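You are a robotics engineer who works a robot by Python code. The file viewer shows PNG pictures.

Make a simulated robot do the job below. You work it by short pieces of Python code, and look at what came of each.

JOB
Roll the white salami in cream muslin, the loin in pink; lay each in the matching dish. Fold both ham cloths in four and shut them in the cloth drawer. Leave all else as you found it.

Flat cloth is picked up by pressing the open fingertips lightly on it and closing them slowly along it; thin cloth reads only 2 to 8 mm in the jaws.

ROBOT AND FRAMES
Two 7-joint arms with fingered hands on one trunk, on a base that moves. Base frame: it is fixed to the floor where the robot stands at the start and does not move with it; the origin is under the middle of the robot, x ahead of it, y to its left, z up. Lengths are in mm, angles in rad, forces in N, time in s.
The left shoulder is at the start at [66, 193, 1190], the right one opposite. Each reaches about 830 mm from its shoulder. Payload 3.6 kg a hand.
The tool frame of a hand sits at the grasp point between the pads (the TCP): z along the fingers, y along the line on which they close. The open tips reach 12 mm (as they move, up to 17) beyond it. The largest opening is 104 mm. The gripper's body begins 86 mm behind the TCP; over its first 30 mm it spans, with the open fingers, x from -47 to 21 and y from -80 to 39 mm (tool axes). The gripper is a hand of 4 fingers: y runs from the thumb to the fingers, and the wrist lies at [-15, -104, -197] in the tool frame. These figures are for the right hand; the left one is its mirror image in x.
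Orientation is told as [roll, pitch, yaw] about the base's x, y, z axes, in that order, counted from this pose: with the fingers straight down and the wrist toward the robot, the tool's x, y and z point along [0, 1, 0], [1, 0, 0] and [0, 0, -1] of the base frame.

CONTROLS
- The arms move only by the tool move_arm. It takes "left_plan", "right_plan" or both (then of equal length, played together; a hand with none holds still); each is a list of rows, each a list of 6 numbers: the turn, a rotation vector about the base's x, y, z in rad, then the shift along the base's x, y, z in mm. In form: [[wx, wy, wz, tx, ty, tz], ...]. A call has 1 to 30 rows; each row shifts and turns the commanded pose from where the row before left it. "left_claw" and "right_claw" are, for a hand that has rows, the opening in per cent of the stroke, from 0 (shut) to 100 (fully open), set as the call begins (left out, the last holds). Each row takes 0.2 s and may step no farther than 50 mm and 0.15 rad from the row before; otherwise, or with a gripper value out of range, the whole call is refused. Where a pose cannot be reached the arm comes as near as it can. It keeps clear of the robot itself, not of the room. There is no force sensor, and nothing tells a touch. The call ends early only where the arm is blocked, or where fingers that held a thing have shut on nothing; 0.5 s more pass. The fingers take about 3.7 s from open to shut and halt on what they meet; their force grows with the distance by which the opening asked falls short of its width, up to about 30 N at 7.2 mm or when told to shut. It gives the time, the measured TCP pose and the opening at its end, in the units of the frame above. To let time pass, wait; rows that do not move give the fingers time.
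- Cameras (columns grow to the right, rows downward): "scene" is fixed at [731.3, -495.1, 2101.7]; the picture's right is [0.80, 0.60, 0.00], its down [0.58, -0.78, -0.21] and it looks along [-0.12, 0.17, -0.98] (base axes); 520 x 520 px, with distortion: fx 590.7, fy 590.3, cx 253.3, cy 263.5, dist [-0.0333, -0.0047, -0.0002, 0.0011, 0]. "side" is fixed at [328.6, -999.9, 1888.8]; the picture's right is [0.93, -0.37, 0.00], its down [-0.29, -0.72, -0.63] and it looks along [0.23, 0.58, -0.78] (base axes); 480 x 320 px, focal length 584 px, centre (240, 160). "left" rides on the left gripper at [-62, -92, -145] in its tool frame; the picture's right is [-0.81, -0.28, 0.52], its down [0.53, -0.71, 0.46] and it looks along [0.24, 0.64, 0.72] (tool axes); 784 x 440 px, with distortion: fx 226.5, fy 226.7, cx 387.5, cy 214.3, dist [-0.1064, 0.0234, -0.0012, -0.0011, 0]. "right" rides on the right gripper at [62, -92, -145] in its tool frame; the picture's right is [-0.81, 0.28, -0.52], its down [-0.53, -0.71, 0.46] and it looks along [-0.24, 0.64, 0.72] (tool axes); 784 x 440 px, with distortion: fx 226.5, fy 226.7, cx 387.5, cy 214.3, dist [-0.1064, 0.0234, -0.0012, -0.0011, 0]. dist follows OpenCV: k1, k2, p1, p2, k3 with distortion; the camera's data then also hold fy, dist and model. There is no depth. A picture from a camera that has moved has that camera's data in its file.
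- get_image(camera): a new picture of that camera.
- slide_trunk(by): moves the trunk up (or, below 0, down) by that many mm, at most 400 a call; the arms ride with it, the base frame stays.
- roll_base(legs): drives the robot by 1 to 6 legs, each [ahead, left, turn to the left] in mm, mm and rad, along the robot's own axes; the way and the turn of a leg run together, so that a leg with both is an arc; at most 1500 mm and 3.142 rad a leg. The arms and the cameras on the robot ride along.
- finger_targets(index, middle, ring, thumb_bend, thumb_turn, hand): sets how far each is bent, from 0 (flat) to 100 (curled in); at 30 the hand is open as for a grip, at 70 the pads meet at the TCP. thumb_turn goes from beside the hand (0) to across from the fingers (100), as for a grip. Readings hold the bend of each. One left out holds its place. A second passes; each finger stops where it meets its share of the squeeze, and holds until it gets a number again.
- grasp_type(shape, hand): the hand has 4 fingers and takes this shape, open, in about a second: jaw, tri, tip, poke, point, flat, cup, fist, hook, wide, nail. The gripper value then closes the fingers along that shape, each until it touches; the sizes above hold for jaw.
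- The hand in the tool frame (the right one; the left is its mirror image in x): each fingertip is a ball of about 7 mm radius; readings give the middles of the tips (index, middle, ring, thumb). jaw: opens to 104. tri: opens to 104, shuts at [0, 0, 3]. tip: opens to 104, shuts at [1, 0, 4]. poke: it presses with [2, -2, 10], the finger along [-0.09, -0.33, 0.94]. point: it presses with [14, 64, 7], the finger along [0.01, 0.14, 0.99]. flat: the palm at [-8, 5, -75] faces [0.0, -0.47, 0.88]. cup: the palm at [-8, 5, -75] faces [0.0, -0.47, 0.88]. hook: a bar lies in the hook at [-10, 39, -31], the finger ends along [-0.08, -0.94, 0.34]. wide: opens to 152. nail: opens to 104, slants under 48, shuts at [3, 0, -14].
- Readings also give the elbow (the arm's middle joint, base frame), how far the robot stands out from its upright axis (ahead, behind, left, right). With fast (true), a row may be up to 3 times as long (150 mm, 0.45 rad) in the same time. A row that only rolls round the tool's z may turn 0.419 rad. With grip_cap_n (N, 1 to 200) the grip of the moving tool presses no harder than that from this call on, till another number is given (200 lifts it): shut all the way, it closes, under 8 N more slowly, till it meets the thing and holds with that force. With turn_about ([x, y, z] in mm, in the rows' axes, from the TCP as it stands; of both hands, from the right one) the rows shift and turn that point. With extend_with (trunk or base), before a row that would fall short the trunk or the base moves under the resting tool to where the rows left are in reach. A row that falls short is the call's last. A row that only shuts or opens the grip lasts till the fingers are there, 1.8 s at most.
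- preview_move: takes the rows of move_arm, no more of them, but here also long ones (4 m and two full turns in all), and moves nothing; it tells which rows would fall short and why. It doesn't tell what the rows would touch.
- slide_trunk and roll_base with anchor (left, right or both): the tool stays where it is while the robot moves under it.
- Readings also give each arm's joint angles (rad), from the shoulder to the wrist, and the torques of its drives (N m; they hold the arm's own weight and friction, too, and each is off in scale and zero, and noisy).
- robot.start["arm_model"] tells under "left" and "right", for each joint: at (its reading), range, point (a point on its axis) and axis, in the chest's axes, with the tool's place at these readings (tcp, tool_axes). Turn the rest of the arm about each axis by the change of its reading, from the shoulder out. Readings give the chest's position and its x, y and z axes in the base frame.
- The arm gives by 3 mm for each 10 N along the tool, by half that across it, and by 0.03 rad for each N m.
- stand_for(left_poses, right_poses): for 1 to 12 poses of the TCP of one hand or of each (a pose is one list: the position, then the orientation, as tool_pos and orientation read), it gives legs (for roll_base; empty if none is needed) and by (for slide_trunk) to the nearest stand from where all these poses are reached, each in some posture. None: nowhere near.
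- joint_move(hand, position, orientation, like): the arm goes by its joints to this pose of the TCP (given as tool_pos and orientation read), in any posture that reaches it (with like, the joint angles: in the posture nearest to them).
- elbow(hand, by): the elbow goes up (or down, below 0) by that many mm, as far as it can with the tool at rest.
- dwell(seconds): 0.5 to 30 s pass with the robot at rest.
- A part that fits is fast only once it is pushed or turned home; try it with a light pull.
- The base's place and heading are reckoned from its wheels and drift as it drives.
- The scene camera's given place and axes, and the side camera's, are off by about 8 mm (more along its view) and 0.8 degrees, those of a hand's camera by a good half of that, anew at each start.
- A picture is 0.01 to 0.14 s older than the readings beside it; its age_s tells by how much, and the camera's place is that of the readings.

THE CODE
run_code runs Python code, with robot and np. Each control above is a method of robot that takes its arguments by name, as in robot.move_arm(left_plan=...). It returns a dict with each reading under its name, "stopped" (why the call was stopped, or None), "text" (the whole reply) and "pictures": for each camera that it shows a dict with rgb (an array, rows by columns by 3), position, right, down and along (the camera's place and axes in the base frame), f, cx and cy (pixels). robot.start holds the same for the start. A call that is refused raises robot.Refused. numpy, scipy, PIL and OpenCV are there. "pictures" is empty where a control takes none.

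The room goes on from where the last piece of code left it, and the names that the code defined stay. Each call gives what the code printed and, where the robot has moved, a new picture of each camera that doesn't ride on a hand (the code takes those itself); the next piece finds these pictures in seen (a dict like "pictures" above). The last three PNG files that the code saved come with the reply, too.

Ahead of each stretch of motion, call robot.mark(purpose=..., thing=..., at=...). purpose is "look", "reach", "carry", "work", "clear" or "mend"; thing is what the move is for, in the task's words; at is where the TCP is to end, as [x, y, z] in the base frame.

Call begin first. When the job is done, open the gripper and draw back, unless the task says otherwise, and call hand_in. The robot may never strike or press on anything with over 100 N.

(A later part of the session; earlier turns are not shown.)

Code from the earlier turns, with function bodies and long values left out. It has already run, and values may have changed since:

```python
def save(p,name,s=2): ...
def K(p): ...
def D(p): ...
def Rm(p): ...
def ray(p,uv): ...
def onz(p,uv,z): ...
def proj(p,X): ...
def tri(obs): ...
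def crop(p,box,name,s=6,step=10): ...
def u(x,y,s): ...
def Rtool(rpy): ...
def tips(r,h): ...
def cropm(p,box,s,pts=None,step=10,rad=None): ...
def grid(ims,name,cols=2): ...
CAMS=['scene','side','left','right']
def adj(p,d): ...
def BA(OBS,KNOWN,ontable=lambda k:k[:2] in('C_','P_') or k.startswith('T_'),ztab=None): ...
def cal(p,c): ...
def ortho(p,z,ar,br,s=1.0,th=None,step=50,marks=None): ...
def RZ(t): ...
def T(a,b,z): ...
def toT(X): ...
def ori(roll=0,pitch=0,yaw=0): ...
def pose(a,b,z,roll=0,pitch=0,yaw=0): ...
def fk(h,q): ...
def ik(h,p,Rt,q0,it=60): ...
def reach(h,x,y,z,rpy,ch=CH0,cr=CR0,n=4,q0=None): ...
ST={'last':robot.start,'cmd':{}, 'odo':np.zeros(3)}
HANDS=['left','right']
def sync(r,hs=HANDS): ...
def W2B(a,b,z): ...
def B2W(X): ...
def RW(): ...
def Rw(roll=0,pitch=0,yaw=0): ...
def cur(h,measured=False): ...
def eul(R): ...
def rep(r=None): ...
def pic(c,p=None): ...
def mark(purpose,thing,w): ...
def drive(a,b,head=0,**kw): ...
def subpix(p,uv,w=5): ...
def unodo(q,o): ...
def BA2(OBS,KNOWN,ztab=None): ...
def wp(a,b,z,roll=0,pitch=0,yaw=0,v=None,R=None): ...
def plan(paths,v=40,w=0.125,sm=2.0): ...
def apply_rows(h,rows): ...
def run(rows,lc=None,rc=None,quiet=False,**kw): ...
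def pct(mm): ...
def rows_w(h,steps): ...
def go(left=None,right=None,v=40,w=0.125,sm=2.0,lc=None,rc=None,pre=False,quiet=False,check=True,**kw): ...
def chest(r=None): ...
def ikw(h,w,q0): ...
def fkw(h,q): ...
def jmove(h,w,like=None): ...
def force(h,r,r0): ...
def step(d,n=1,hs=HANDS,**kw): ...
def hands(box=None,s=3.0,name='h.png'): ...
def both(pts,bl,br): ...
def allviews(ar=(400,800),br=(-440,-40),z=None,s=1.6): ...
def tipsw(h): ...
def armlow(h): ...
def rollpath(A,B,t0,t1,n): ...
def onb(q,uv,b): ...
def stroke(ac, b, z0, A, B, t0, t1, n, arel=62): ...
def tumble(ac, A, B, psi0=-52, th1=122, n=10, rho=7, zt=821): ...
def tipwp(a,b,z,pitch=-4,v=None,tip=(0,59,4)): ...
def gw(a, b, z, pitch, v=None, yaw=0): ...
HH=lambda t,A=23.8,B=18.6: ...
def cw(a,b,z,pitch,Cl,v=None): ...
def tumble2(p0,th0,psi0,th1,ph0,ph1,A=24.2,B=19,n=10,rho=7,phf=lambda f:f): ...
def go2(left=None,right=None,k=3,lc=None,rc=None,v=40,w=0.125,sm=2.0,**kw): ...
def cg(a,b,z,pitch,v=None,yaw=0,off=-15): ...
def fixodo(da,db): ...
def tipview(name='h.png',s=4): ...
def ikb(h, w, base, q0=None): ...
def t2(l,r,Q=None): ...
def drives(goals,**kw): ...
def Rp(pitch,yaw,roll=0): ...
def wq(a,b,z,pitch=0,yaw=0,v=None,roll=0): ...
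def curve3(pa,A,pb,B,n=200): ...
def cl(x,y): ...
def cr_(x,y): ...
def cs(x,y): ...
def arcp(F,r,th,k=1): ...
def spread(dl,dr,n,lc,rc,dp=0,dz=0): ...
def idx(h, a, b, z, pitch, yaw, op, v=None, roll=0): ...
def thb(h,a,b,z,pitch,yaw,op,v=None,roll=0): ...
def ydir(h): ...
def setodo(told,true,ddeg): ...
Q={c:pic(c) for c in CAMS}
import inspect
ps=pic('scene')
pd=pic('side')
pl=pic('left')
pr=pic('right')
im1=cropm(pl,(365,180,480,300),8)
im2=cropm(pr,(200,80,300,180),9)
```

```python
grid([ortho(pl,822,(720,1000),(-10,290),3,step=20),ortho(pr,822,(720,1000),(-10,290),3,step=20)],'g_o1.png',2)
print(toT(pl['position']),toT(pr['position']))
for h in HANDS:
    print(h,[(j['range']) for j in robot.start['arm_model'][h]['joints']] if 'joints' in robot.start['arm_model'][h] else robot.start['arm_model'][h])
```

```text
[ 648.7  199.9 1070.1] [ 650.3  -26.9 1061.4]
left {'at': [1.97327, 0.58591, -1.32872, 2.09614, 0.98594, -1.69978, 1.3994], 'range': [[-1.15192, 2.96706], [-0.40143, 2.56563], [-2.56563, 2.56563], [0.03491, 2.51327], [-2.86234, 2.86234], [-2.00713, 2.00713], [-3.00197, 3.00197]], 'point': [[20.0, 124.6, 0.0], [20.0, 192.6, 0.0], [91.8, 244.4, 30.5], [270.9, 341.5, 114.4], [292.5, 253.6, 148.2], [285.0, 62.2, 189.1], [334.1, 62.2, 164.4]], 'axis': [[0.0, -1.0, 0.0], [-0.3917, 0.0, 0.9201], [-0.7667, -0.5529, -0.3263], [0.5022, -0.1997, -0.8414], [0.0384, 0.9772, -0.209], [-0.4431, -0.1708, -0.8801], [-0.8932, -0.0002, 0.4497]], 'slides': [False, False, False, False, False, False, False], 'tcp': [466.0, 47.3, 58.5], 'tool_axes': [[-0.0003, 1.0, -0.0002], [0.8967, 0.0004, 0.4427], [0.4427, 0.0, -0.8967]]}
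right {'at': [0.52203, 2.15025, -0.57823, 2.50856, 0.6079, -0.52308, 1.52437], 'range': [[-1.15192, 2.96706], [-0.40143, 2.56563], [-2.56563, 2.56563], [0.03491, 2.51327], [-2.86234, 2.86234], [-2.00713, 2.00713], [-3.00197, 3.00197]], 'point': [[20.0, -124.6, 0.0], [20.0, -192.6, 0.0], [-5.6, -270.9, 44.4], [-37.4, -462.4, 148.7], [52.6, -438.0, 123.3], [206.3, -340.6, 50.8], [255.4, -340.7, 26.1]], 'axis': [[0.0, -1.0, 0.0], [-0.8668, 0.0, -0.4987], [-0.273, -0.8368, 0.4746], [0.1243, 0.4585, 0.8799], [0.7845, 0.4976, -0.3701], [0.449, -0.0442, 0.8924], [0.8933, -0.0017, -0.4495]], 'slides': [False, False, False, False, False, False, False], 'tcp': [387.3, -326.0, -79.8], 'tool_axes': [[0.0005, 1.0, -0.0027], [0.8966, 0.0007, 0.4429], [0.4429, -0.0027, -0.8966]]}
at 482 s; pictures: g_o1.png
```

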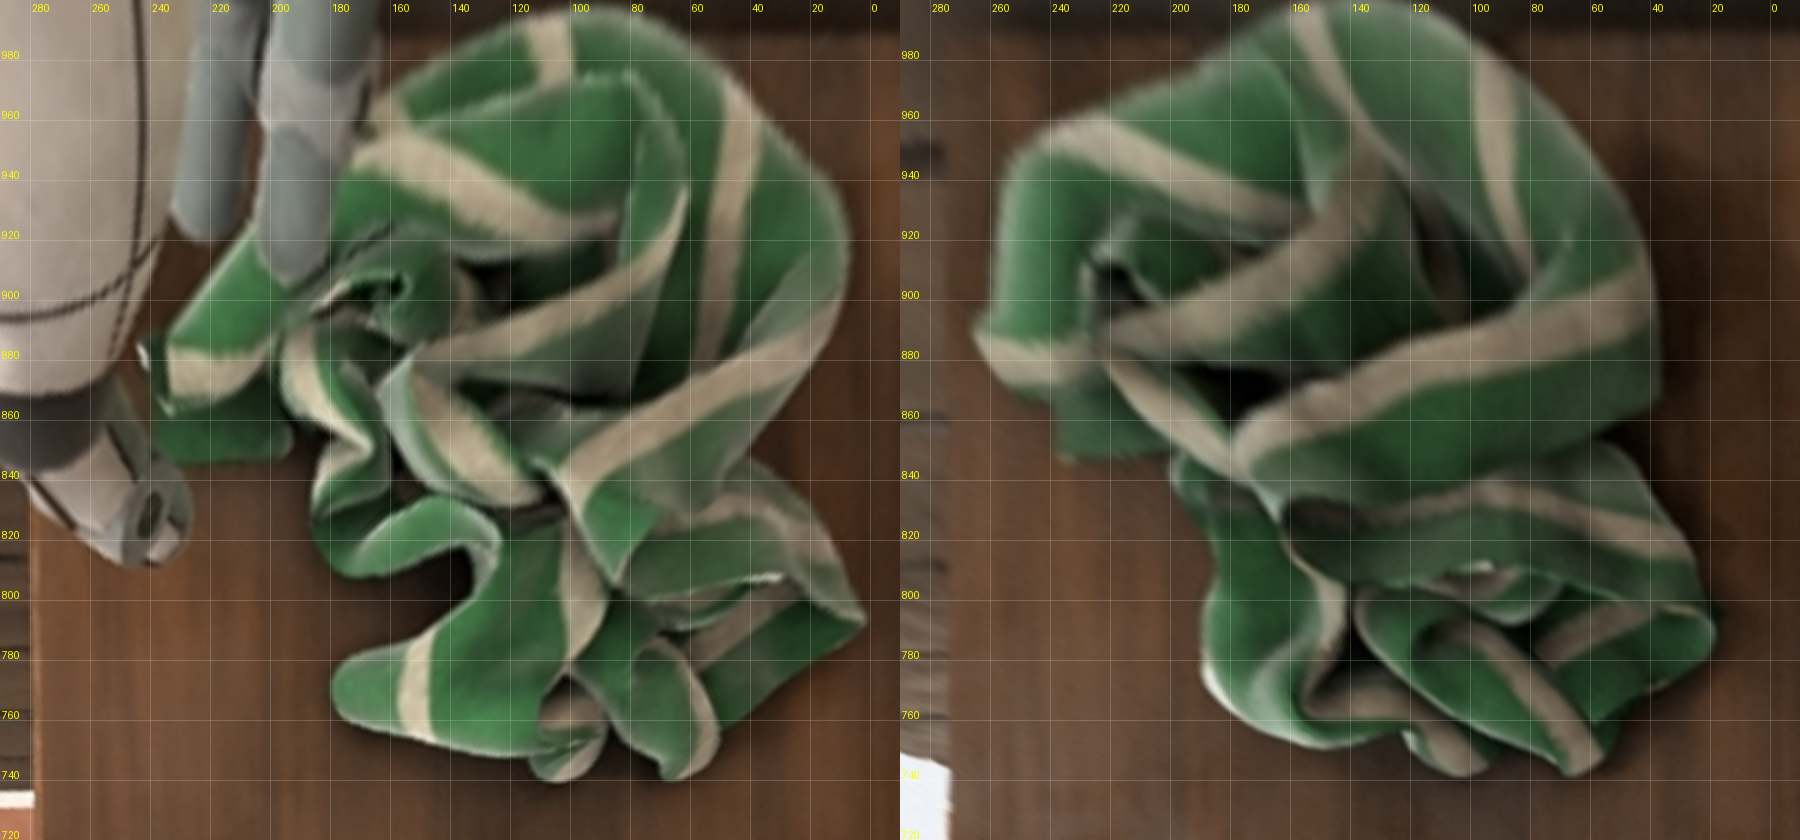

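```python
P=[thb('left',825,222,868,-28,-8,60),thb('left',848,222,836,-33,-2,60,v=25),thb('left',856,222,830,-33,0,60,v=10),thb('left',857,222,826.5,-33,0,60,v=4)]
print([p[0] for p in P])
mark('reach','green ham cloth corner',P[-1][0])
r=go(left=P,lc=60,v=35)
print(tipsw('left'))
Q=hands(name='g_h2.png')
```

```text
[array([857. , 217.5, 888.6]), array([878.4, 220.9, 859.3]), array([886.4, 222. , 853.3]), array([887.4, 222. , 849.8])]
left [887.5 221.2 852.5] [ -0.2 -33.1  -0.1] err [ 0.1 -0.8  2.7] [-0.1 -0.1 -0.2] open 60.2 bend [46.0, 46.0, 46.0, 47.0, 100.0] elbow [446. 385. 991.]
right [765.1 -53.2 939.3] [ 0.  -7.8 15.5] err [-0.4  0.   0.1] [0. 0. 0.] open 37.8 bend [56.0, 56.0, 56.0, 55.0, 100.0] elbow [ 483. -343. 1105.]
t 484.5 base [189.7  41. ] -2.3 chest [ 237.1   38.3 1201.2] tilt 24.7
[[921.5 215.4 869.9]
 [921.6 232.  870.2]
 [921.  248.7 872.6]
 [858.3 221.6 830. ]]
at 485 s; pictures: scene, side, g_h2.png
```

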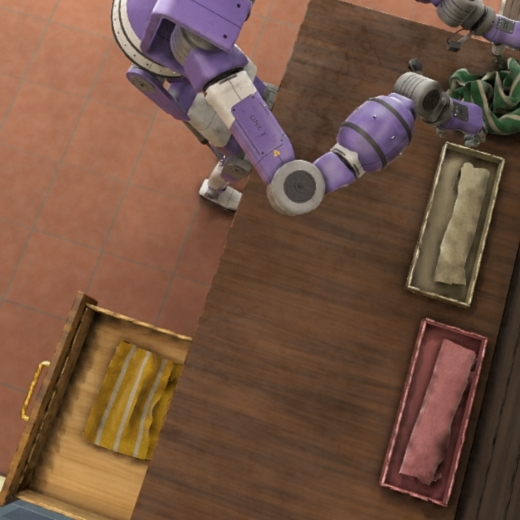

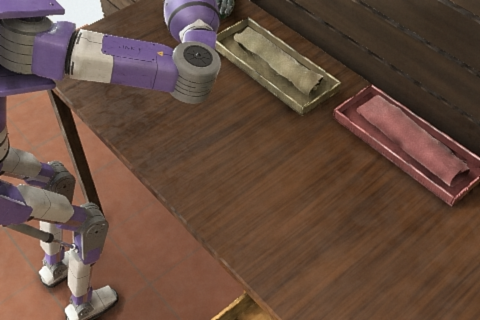

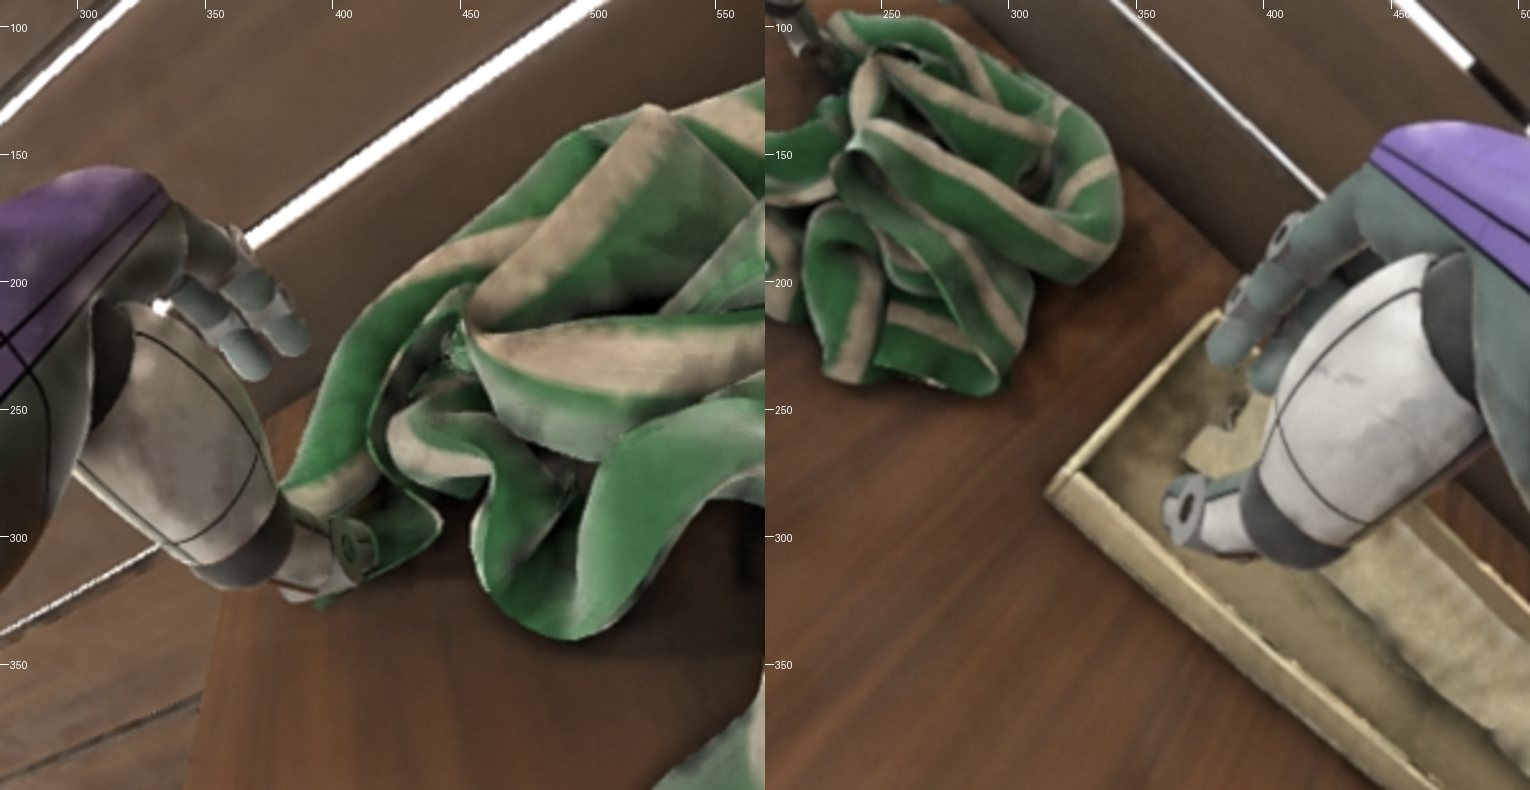

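```python
P=[thb('left',852,222,828,-33,0,60,v=8),thb('left',807,226,828,-33,0,60,v=14)]
mark('work','green ham cloth corner',P[-1][0])
r=go(left=P,v=35)
print(tipsw('left'))
Q=hands(name='g_h3.png')
grid([ortho(Q['left'],822,(760,940),(130,290),5,step=20),ortho(Q['right'],822,(760,940),(130,290),5,step=20)],'g_o3.png',2)
```

```text
left [838.6 225.5 853.7] [ -0.3 -33.2   0. ] err [ 1.2 -0.5  2.4] [-0.2 -0.2 -0.1] open 63.2 bend [46.0, 46.0, 46.0, 45.0, 99.0] elbow [412. 415. 988.]
right [765.4 -53.3 939.2] [ 0.  -7.8 15.5] err [-0.1 -0.1  0. ] [0. 0. 0.] open 37.8 bend [56.0, 56.0, 56.0, 55.0, 100.0] elbow [ 483. -343. 1105.]
t 486.2 base [189.8  40.9] -2.3 chest [ 237.2   38.2 1201.5] tilt 24.7
[[872.5 219.8 871.2]
 [872.6 236.4 871.4]
 [872.  253.1 873.8]
 [807.3 224.7 830.5]]
at 486 s; pictures: scene, side, g_h3.png, g_o3.png
```

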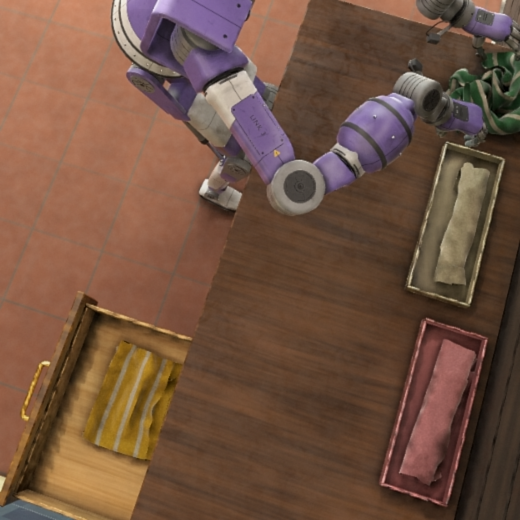

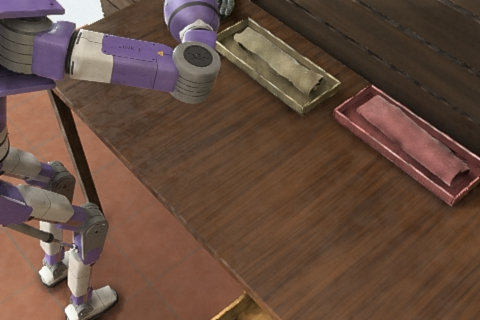

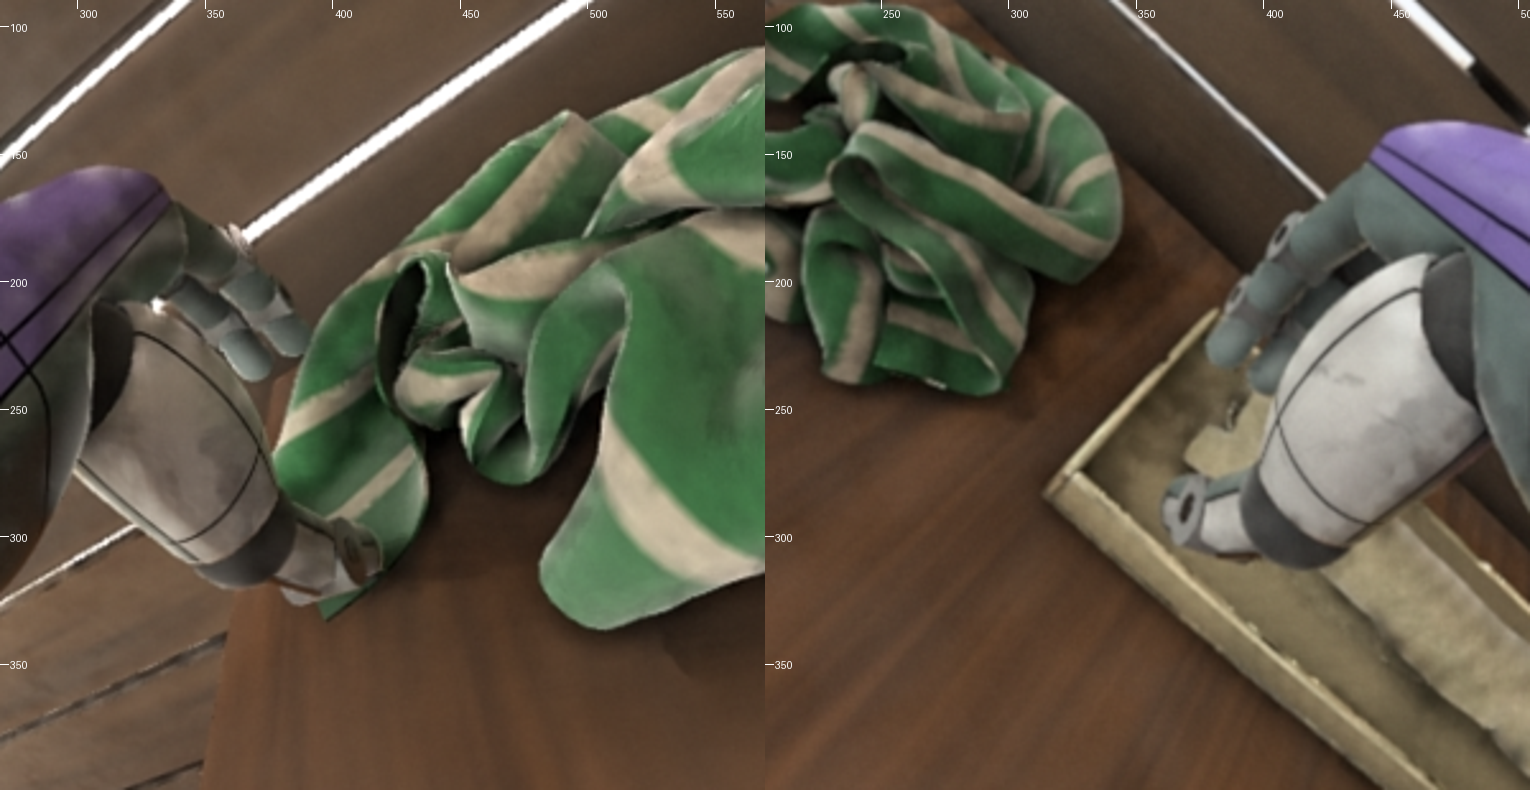

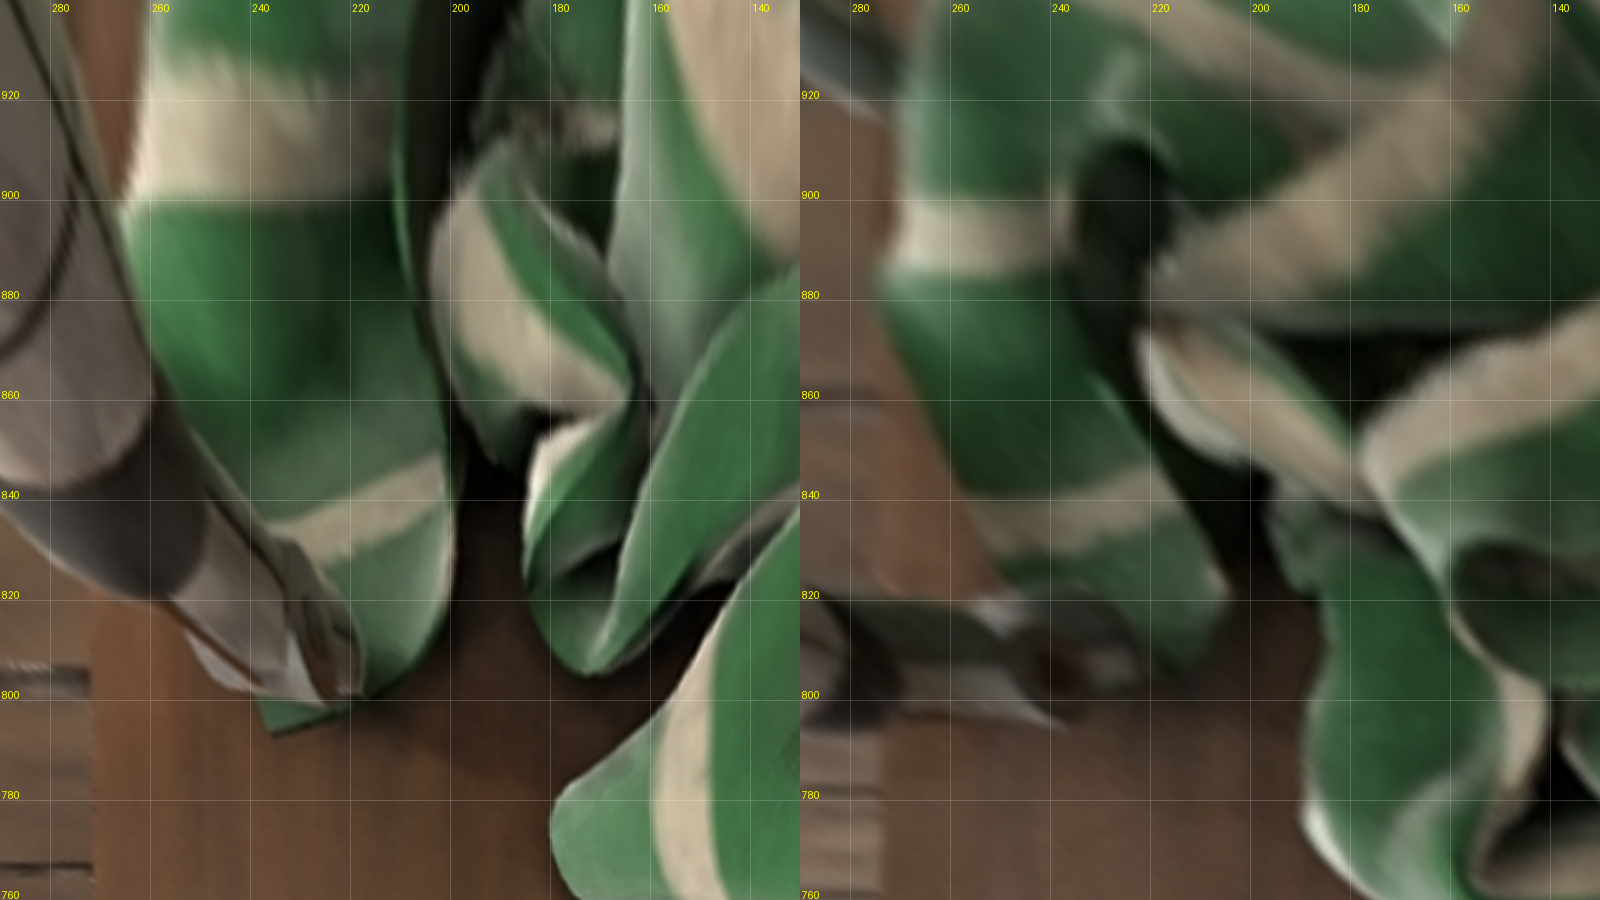

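```python
P=[thb('left',807,225,838,-31,1,60,v=8),thb('left',806,223,842,-5,6,33,v=14),thb('left',806,223,834,-2,7,33,v=6),thb('left',806,223,827,-2,7,33,v=4)]
mark('reach','green ham cloth corner',P[-1][0])
r=go2(left=P,k=2,lc=33)
print(tipsw('left'))
Q=hands(name='g_h4.png')
grid([ortho(Q['left'],822,(760,940),(130,290),5,step=20),ortho(Q['right'],822,(760,940),(130,290),5,step=20)],'g_o4.png',2)
```

```text
11 rows: every row is in reach
left [830.1 225.6 833. ] [ 0.  -1.8  6.8] err [ 0.2 -0.4  2.2] [-0.   0.2 -0.2] open 34.0 bend [57.0, 57.0, 56.0, 56.0, 100.0] elbow [ 477.  387. 1025.]
right [765.3 -53.2 939.2] [ 0.  -7.8 15.5] err [-0.2 -0.   0. ] [0. 0. 0.] open 37.8 bend [56.0, 56.0, 56.0, 55.0, 100.0] elbow [ 483. -343. 1105.]
t 489.4 base [189.8  40.9] -2.3 chest [ 237.4   38.3 1200.5] tilt 24.7
[[855.1 222.6 829.7]
 [852.2 239.5 830. ]
 [851.9 255.8 833. ]
 [805.4 222.8 830.2]]
at 489 s; pictures: scene, side, g_h4.png, g_o4.png
```

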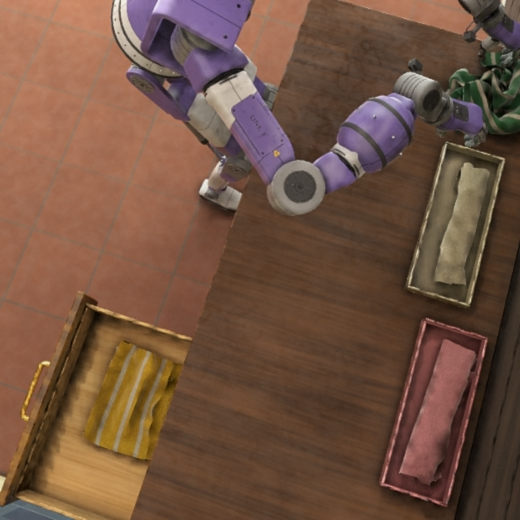

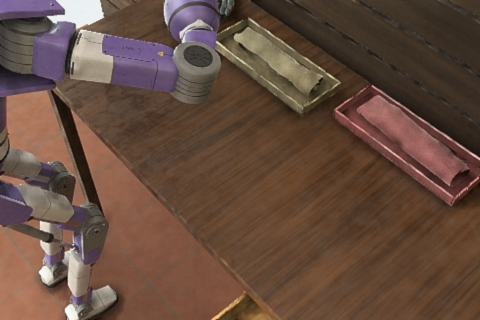

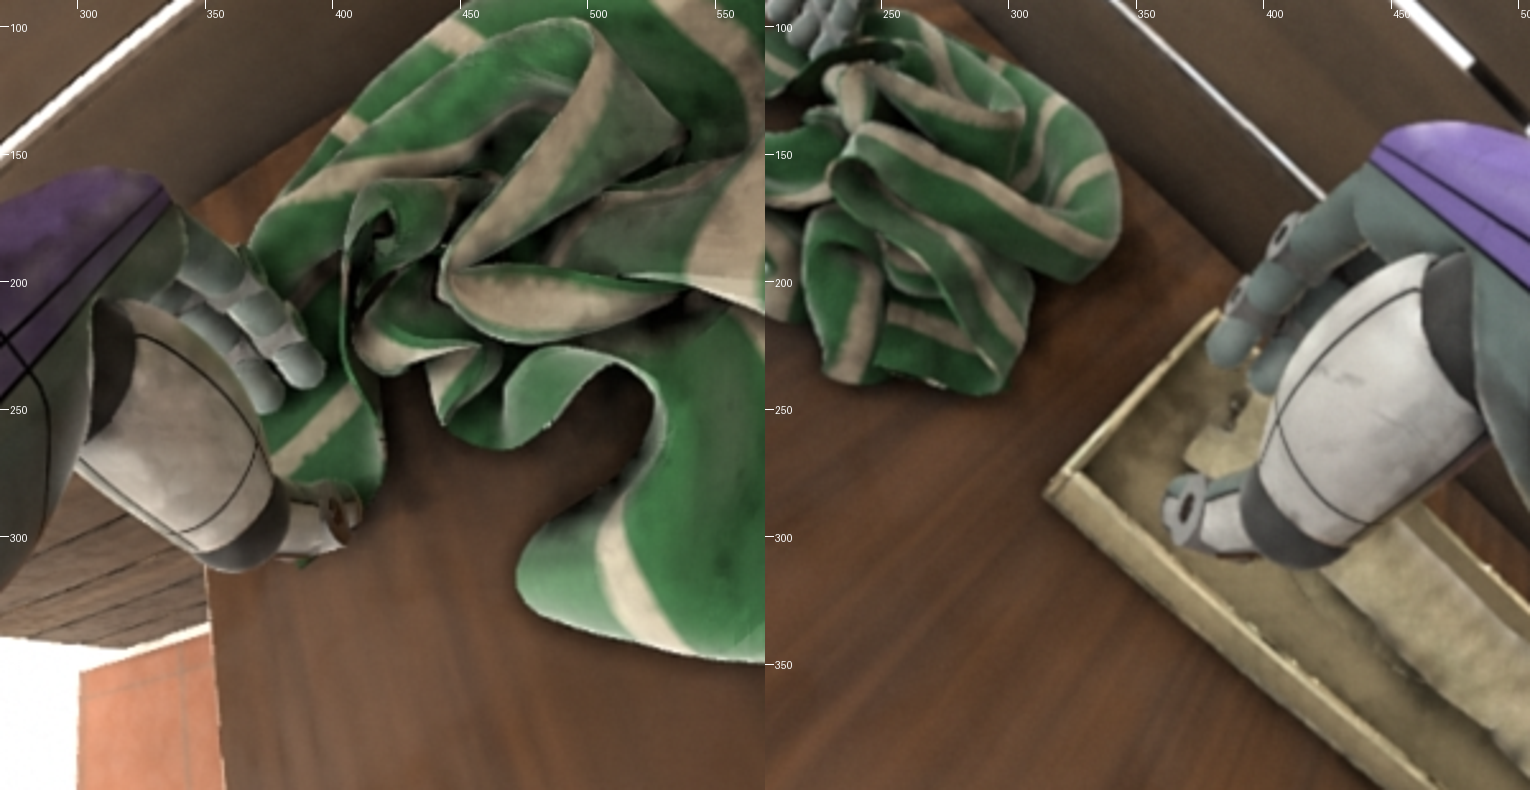

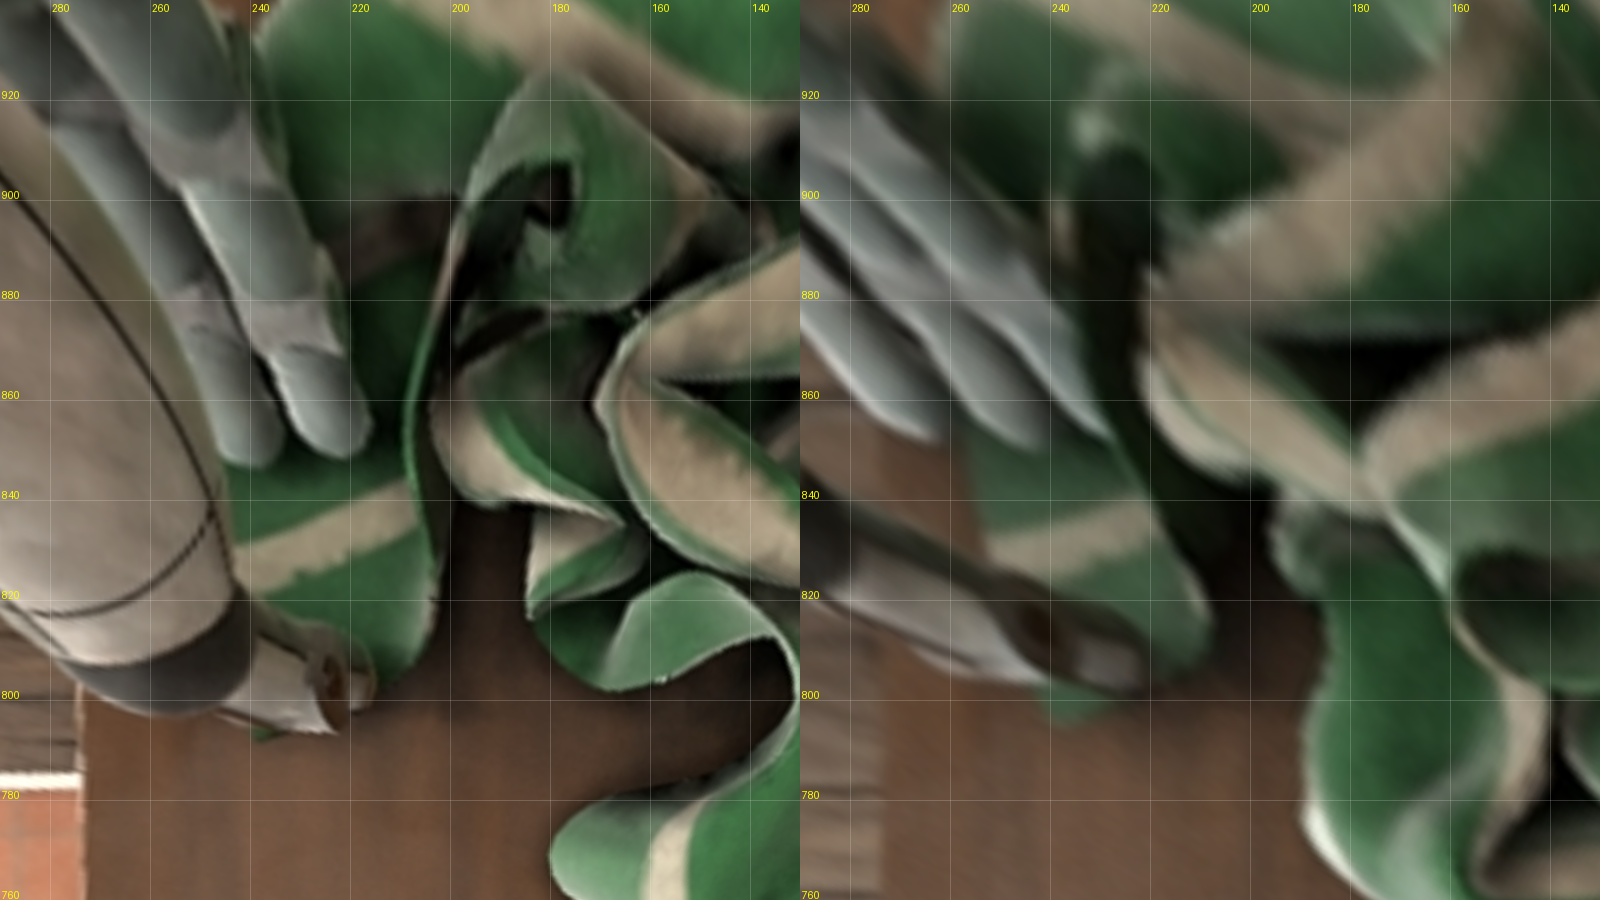

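```python
r=run({'left':[[0.]*6]*9},lc=0)
mark('carry','green ham cloth corner',(800,215,890))
r=go(left=[wp(822,224,850,0,-2,7,v=10),wp(795,215,890,0,-4,2,v=20)])
Q=hands(name='g_h5.png')
```

```text
left [830.2 225.5 832.1] [ 0.  -2.   6.9] err [ 0.4 -0.4  1.3] [ 0.  -0.  -0.1] open 0.0 bend [71.0, 72.0, 72.0, 70.0, 100.0] elbow [ 477.  386. 1024.]
right [765.4 -53.3 939.3] [ 0.  -7.8 15.5] err [-0.1 -0.1  0.1] [0. 0. 0.] open 37.8 bend [56.0, 56.0, 56.0, 55.0, 100.0] elbow [ 483. -343. 1105.]
t 493.1 base [189.8  40.9] -2.3 chest [ 237.5   38.2 1200.5] tilt 24.7
left [795.6 214.8 890.3] [ 0.  -4.1  2. ] err [ 0.6 -0.2  0.3] [ 0.  -0.1  0. ] open 0.0 bend [70.0, 71.0, 71.0, 71.0, 100.0] elbow [ 464.  418. 1041.]
right [765.5 -53.2 939. ] [ 0.  -7.8 15.5] err [ 0.   0.  -0.2] [0. 0. 0.] open 37.8 bend [56.0, 56.0, 56.0, 55.0, 100.0] elbow [ 483. -343. 1105.]
t 495.3 base [189.8  40.9] -2.3 chest [ 237.6   38.4 1201.2] tilt 24.7
at 495 s; pictures: scene, side, g_h5.png
```

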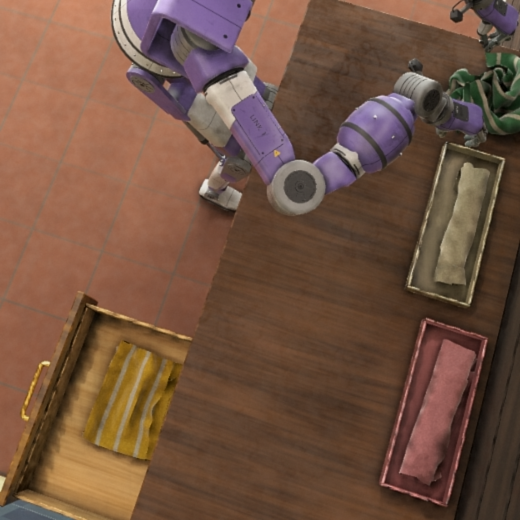

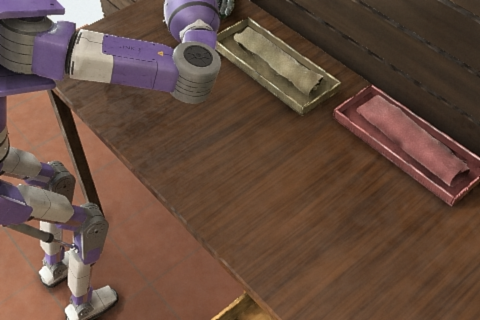

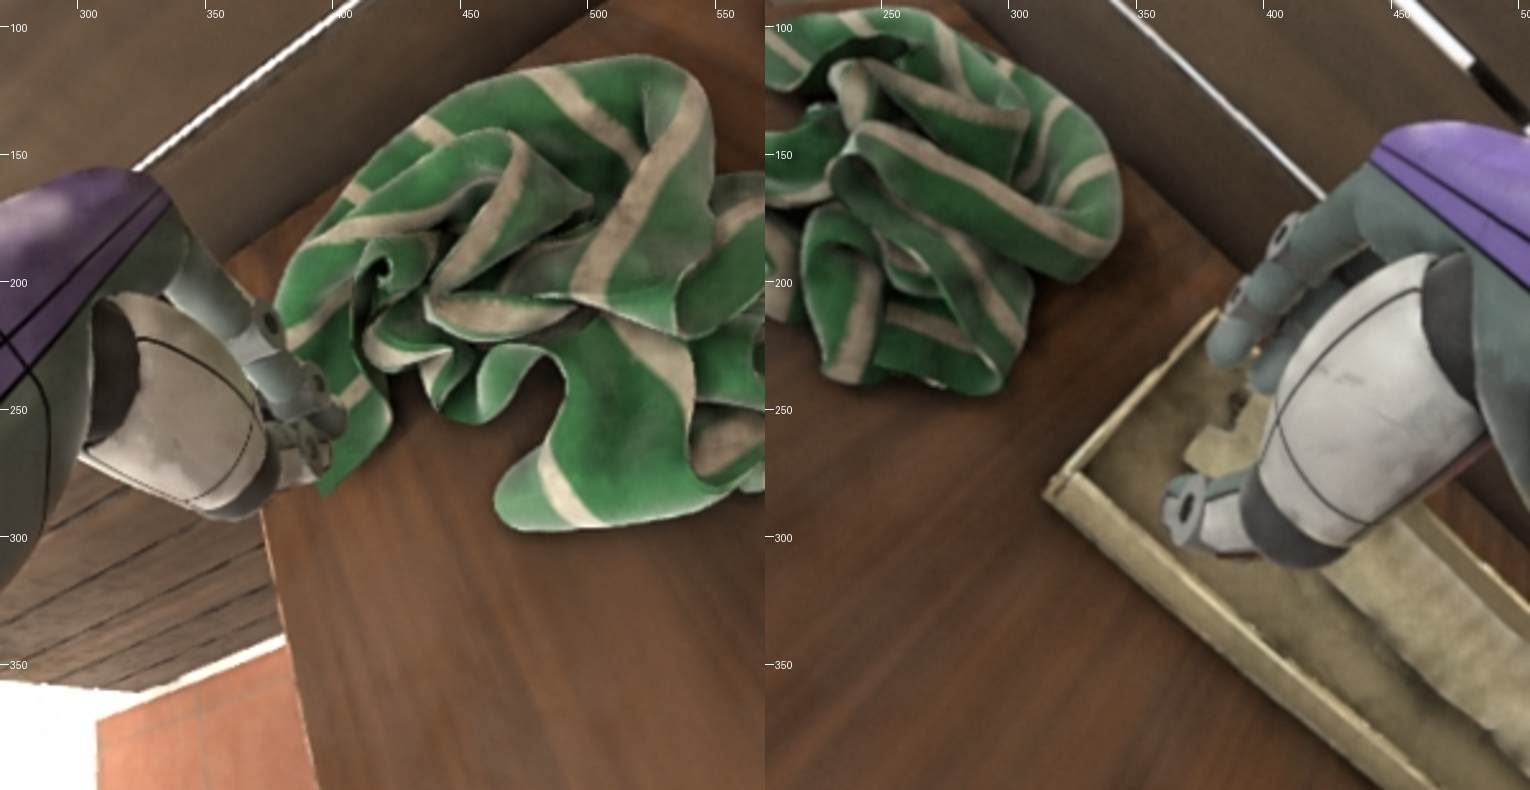

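```python
grid([ortho(Q['left'],822,(760,940),(130,290),5,step=20),ortho(Q['right'],822,(760,940),(130,290),5,step=20)],'g_o5.png',2)
grid([cropm(Q['left'],(360,170,470,300),7),cropm(Q['right'],(170,70,280,200),7)],'g_c5.png',2)
```

```text
at 495 s; pictures: g_o5.png, g_c5.png
```

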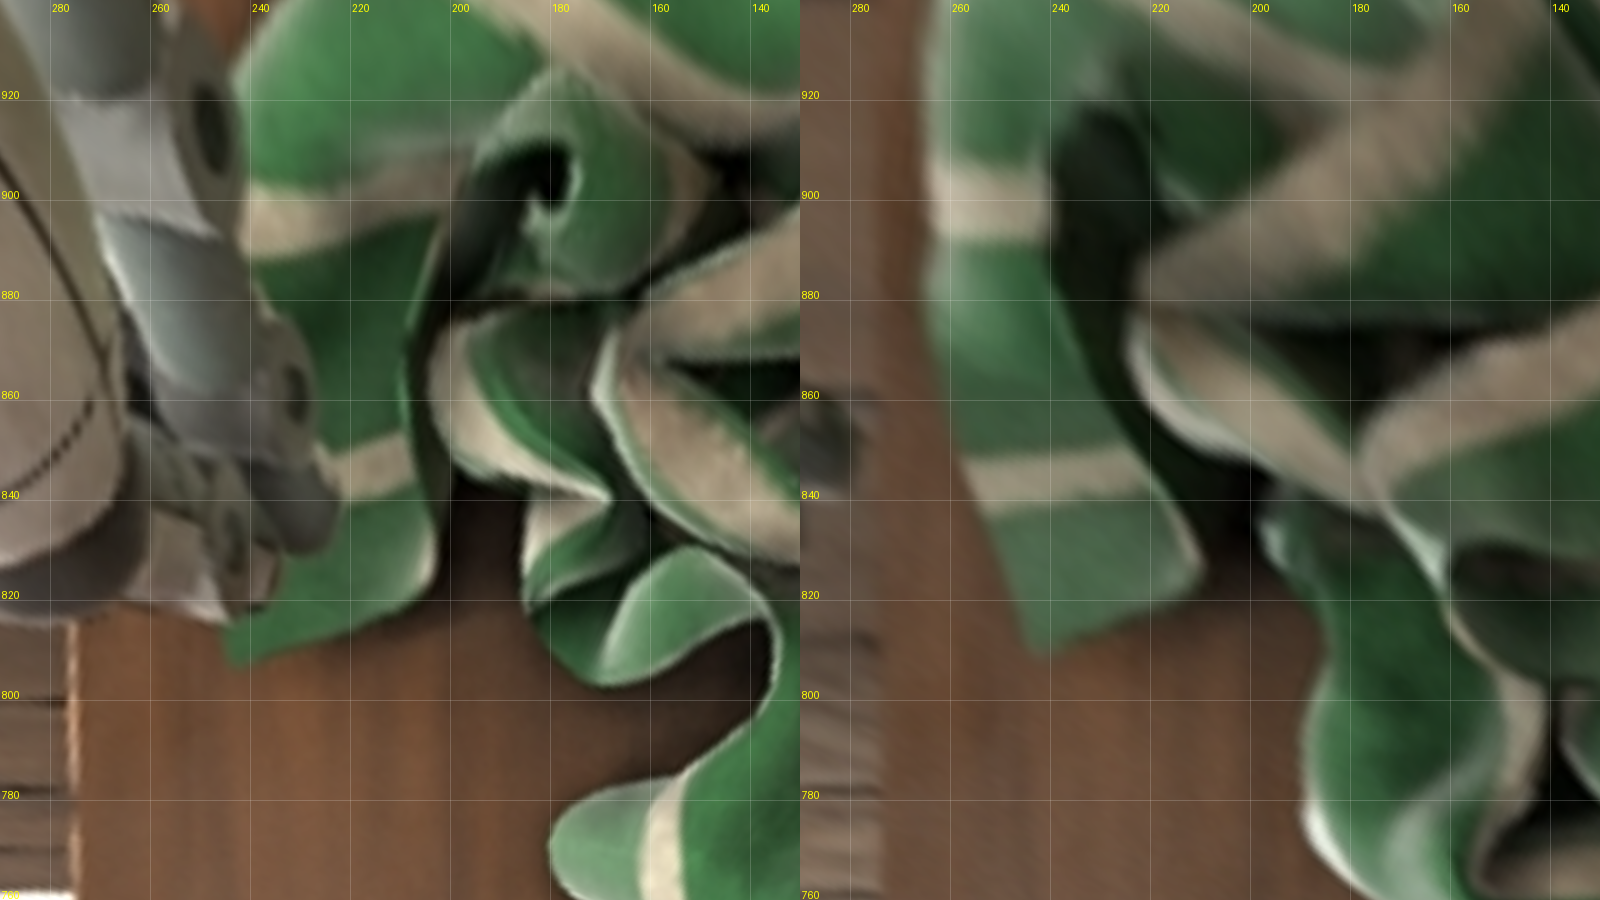

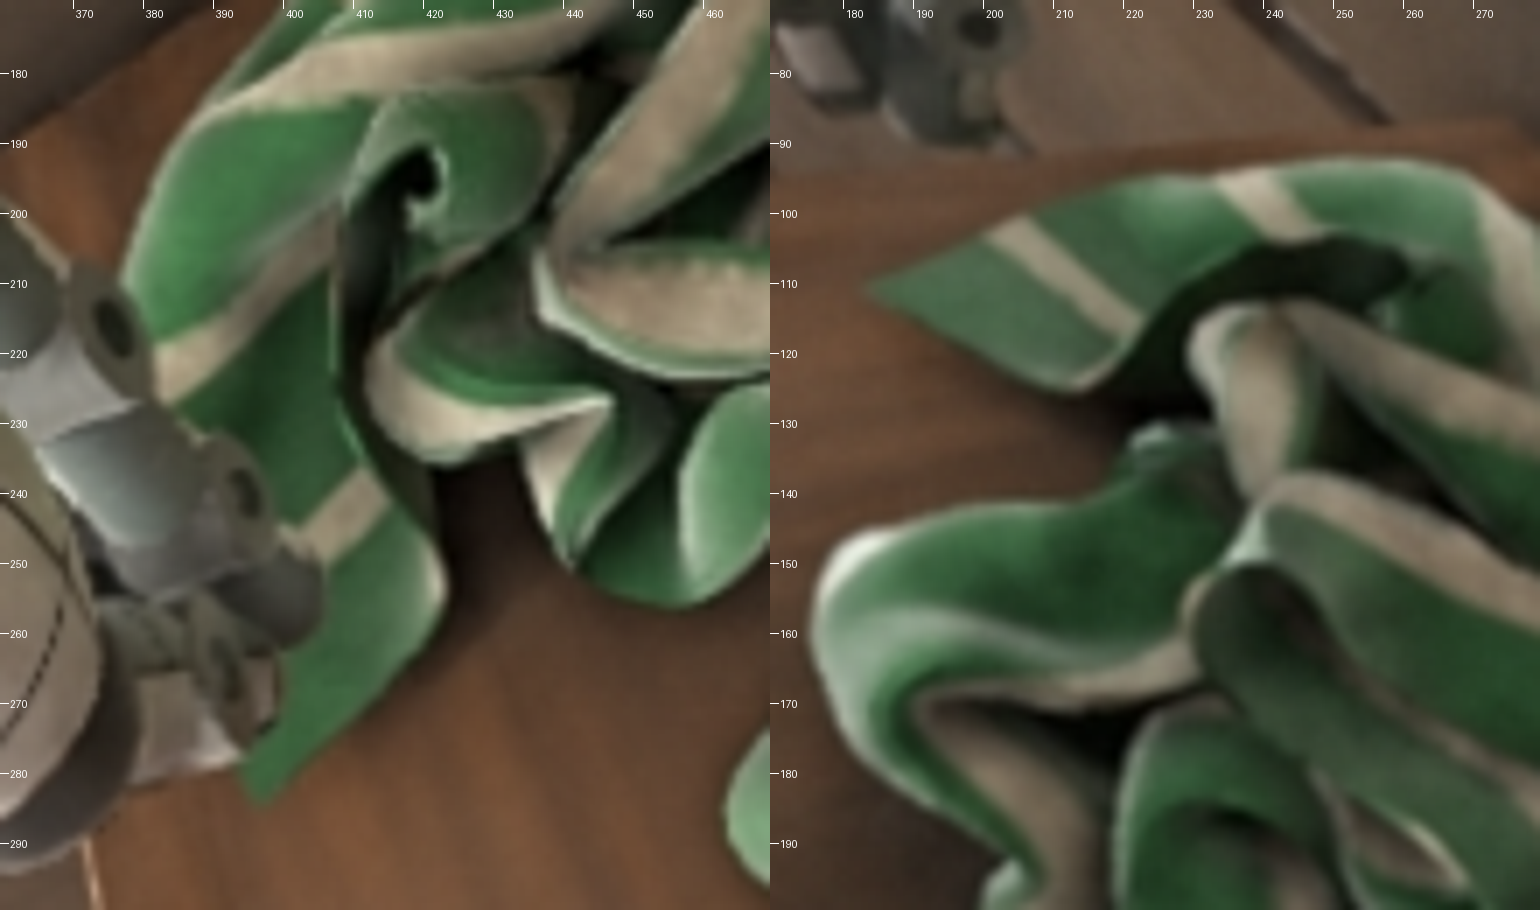

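```python
P=[thb('left',812,232,868,0,-10,31,v=12),thb('left',819,237,838,1.5,-18,31,v=12),thb('left',819,237,826.8,1.5,-18,31,v=5)]
print(P[-1][0])
mark('mend','green ham cloth corner',P[-1][0])
r=go(left=P,lc=31)
print(tipsw('left'))
Q=tipview('g_h6.png')
grid([ortho(Q['left'],822,(760,940),(130,290),5,step=20),ortho(Q['right'],822,(760,940),(130,290),5,step=20)],'g_o6.png',2)
```

```text
[841.1 229.8 829.2]
left [842.5 229.3 832.7] [ -0.1   1.2 -18.3] err [ 1.5 -0.6  3.5] [-0.2 -0.2 -0.3] open 30.0 bend [59.0, 58.0, 58.0, 59.0, 100.0] elbow [ 488.  391. 1044.]
right [765.1 -53.2 939.2] [ 0.  -7.8 15.5] err [-0.4  0.   0. ] [0. 0. 0.] open 37.8 bend [56.0, 56.0, 56.0, 55.0, 100.0] elbow [ 483. -343. 1105.]
t 498.0 base [189.7  41. ] -2.3 chest [ 237.    38.3 1201.2] tilt 24.7
[[860.7 216.6 829. ]
 [867.1 232.6 828.1]
 [873.5 248.9 832. ]
 [819.7 235.9 830. ]]
at 498 s; pictures: scene, side, g_h6.png, g_o6.png
```

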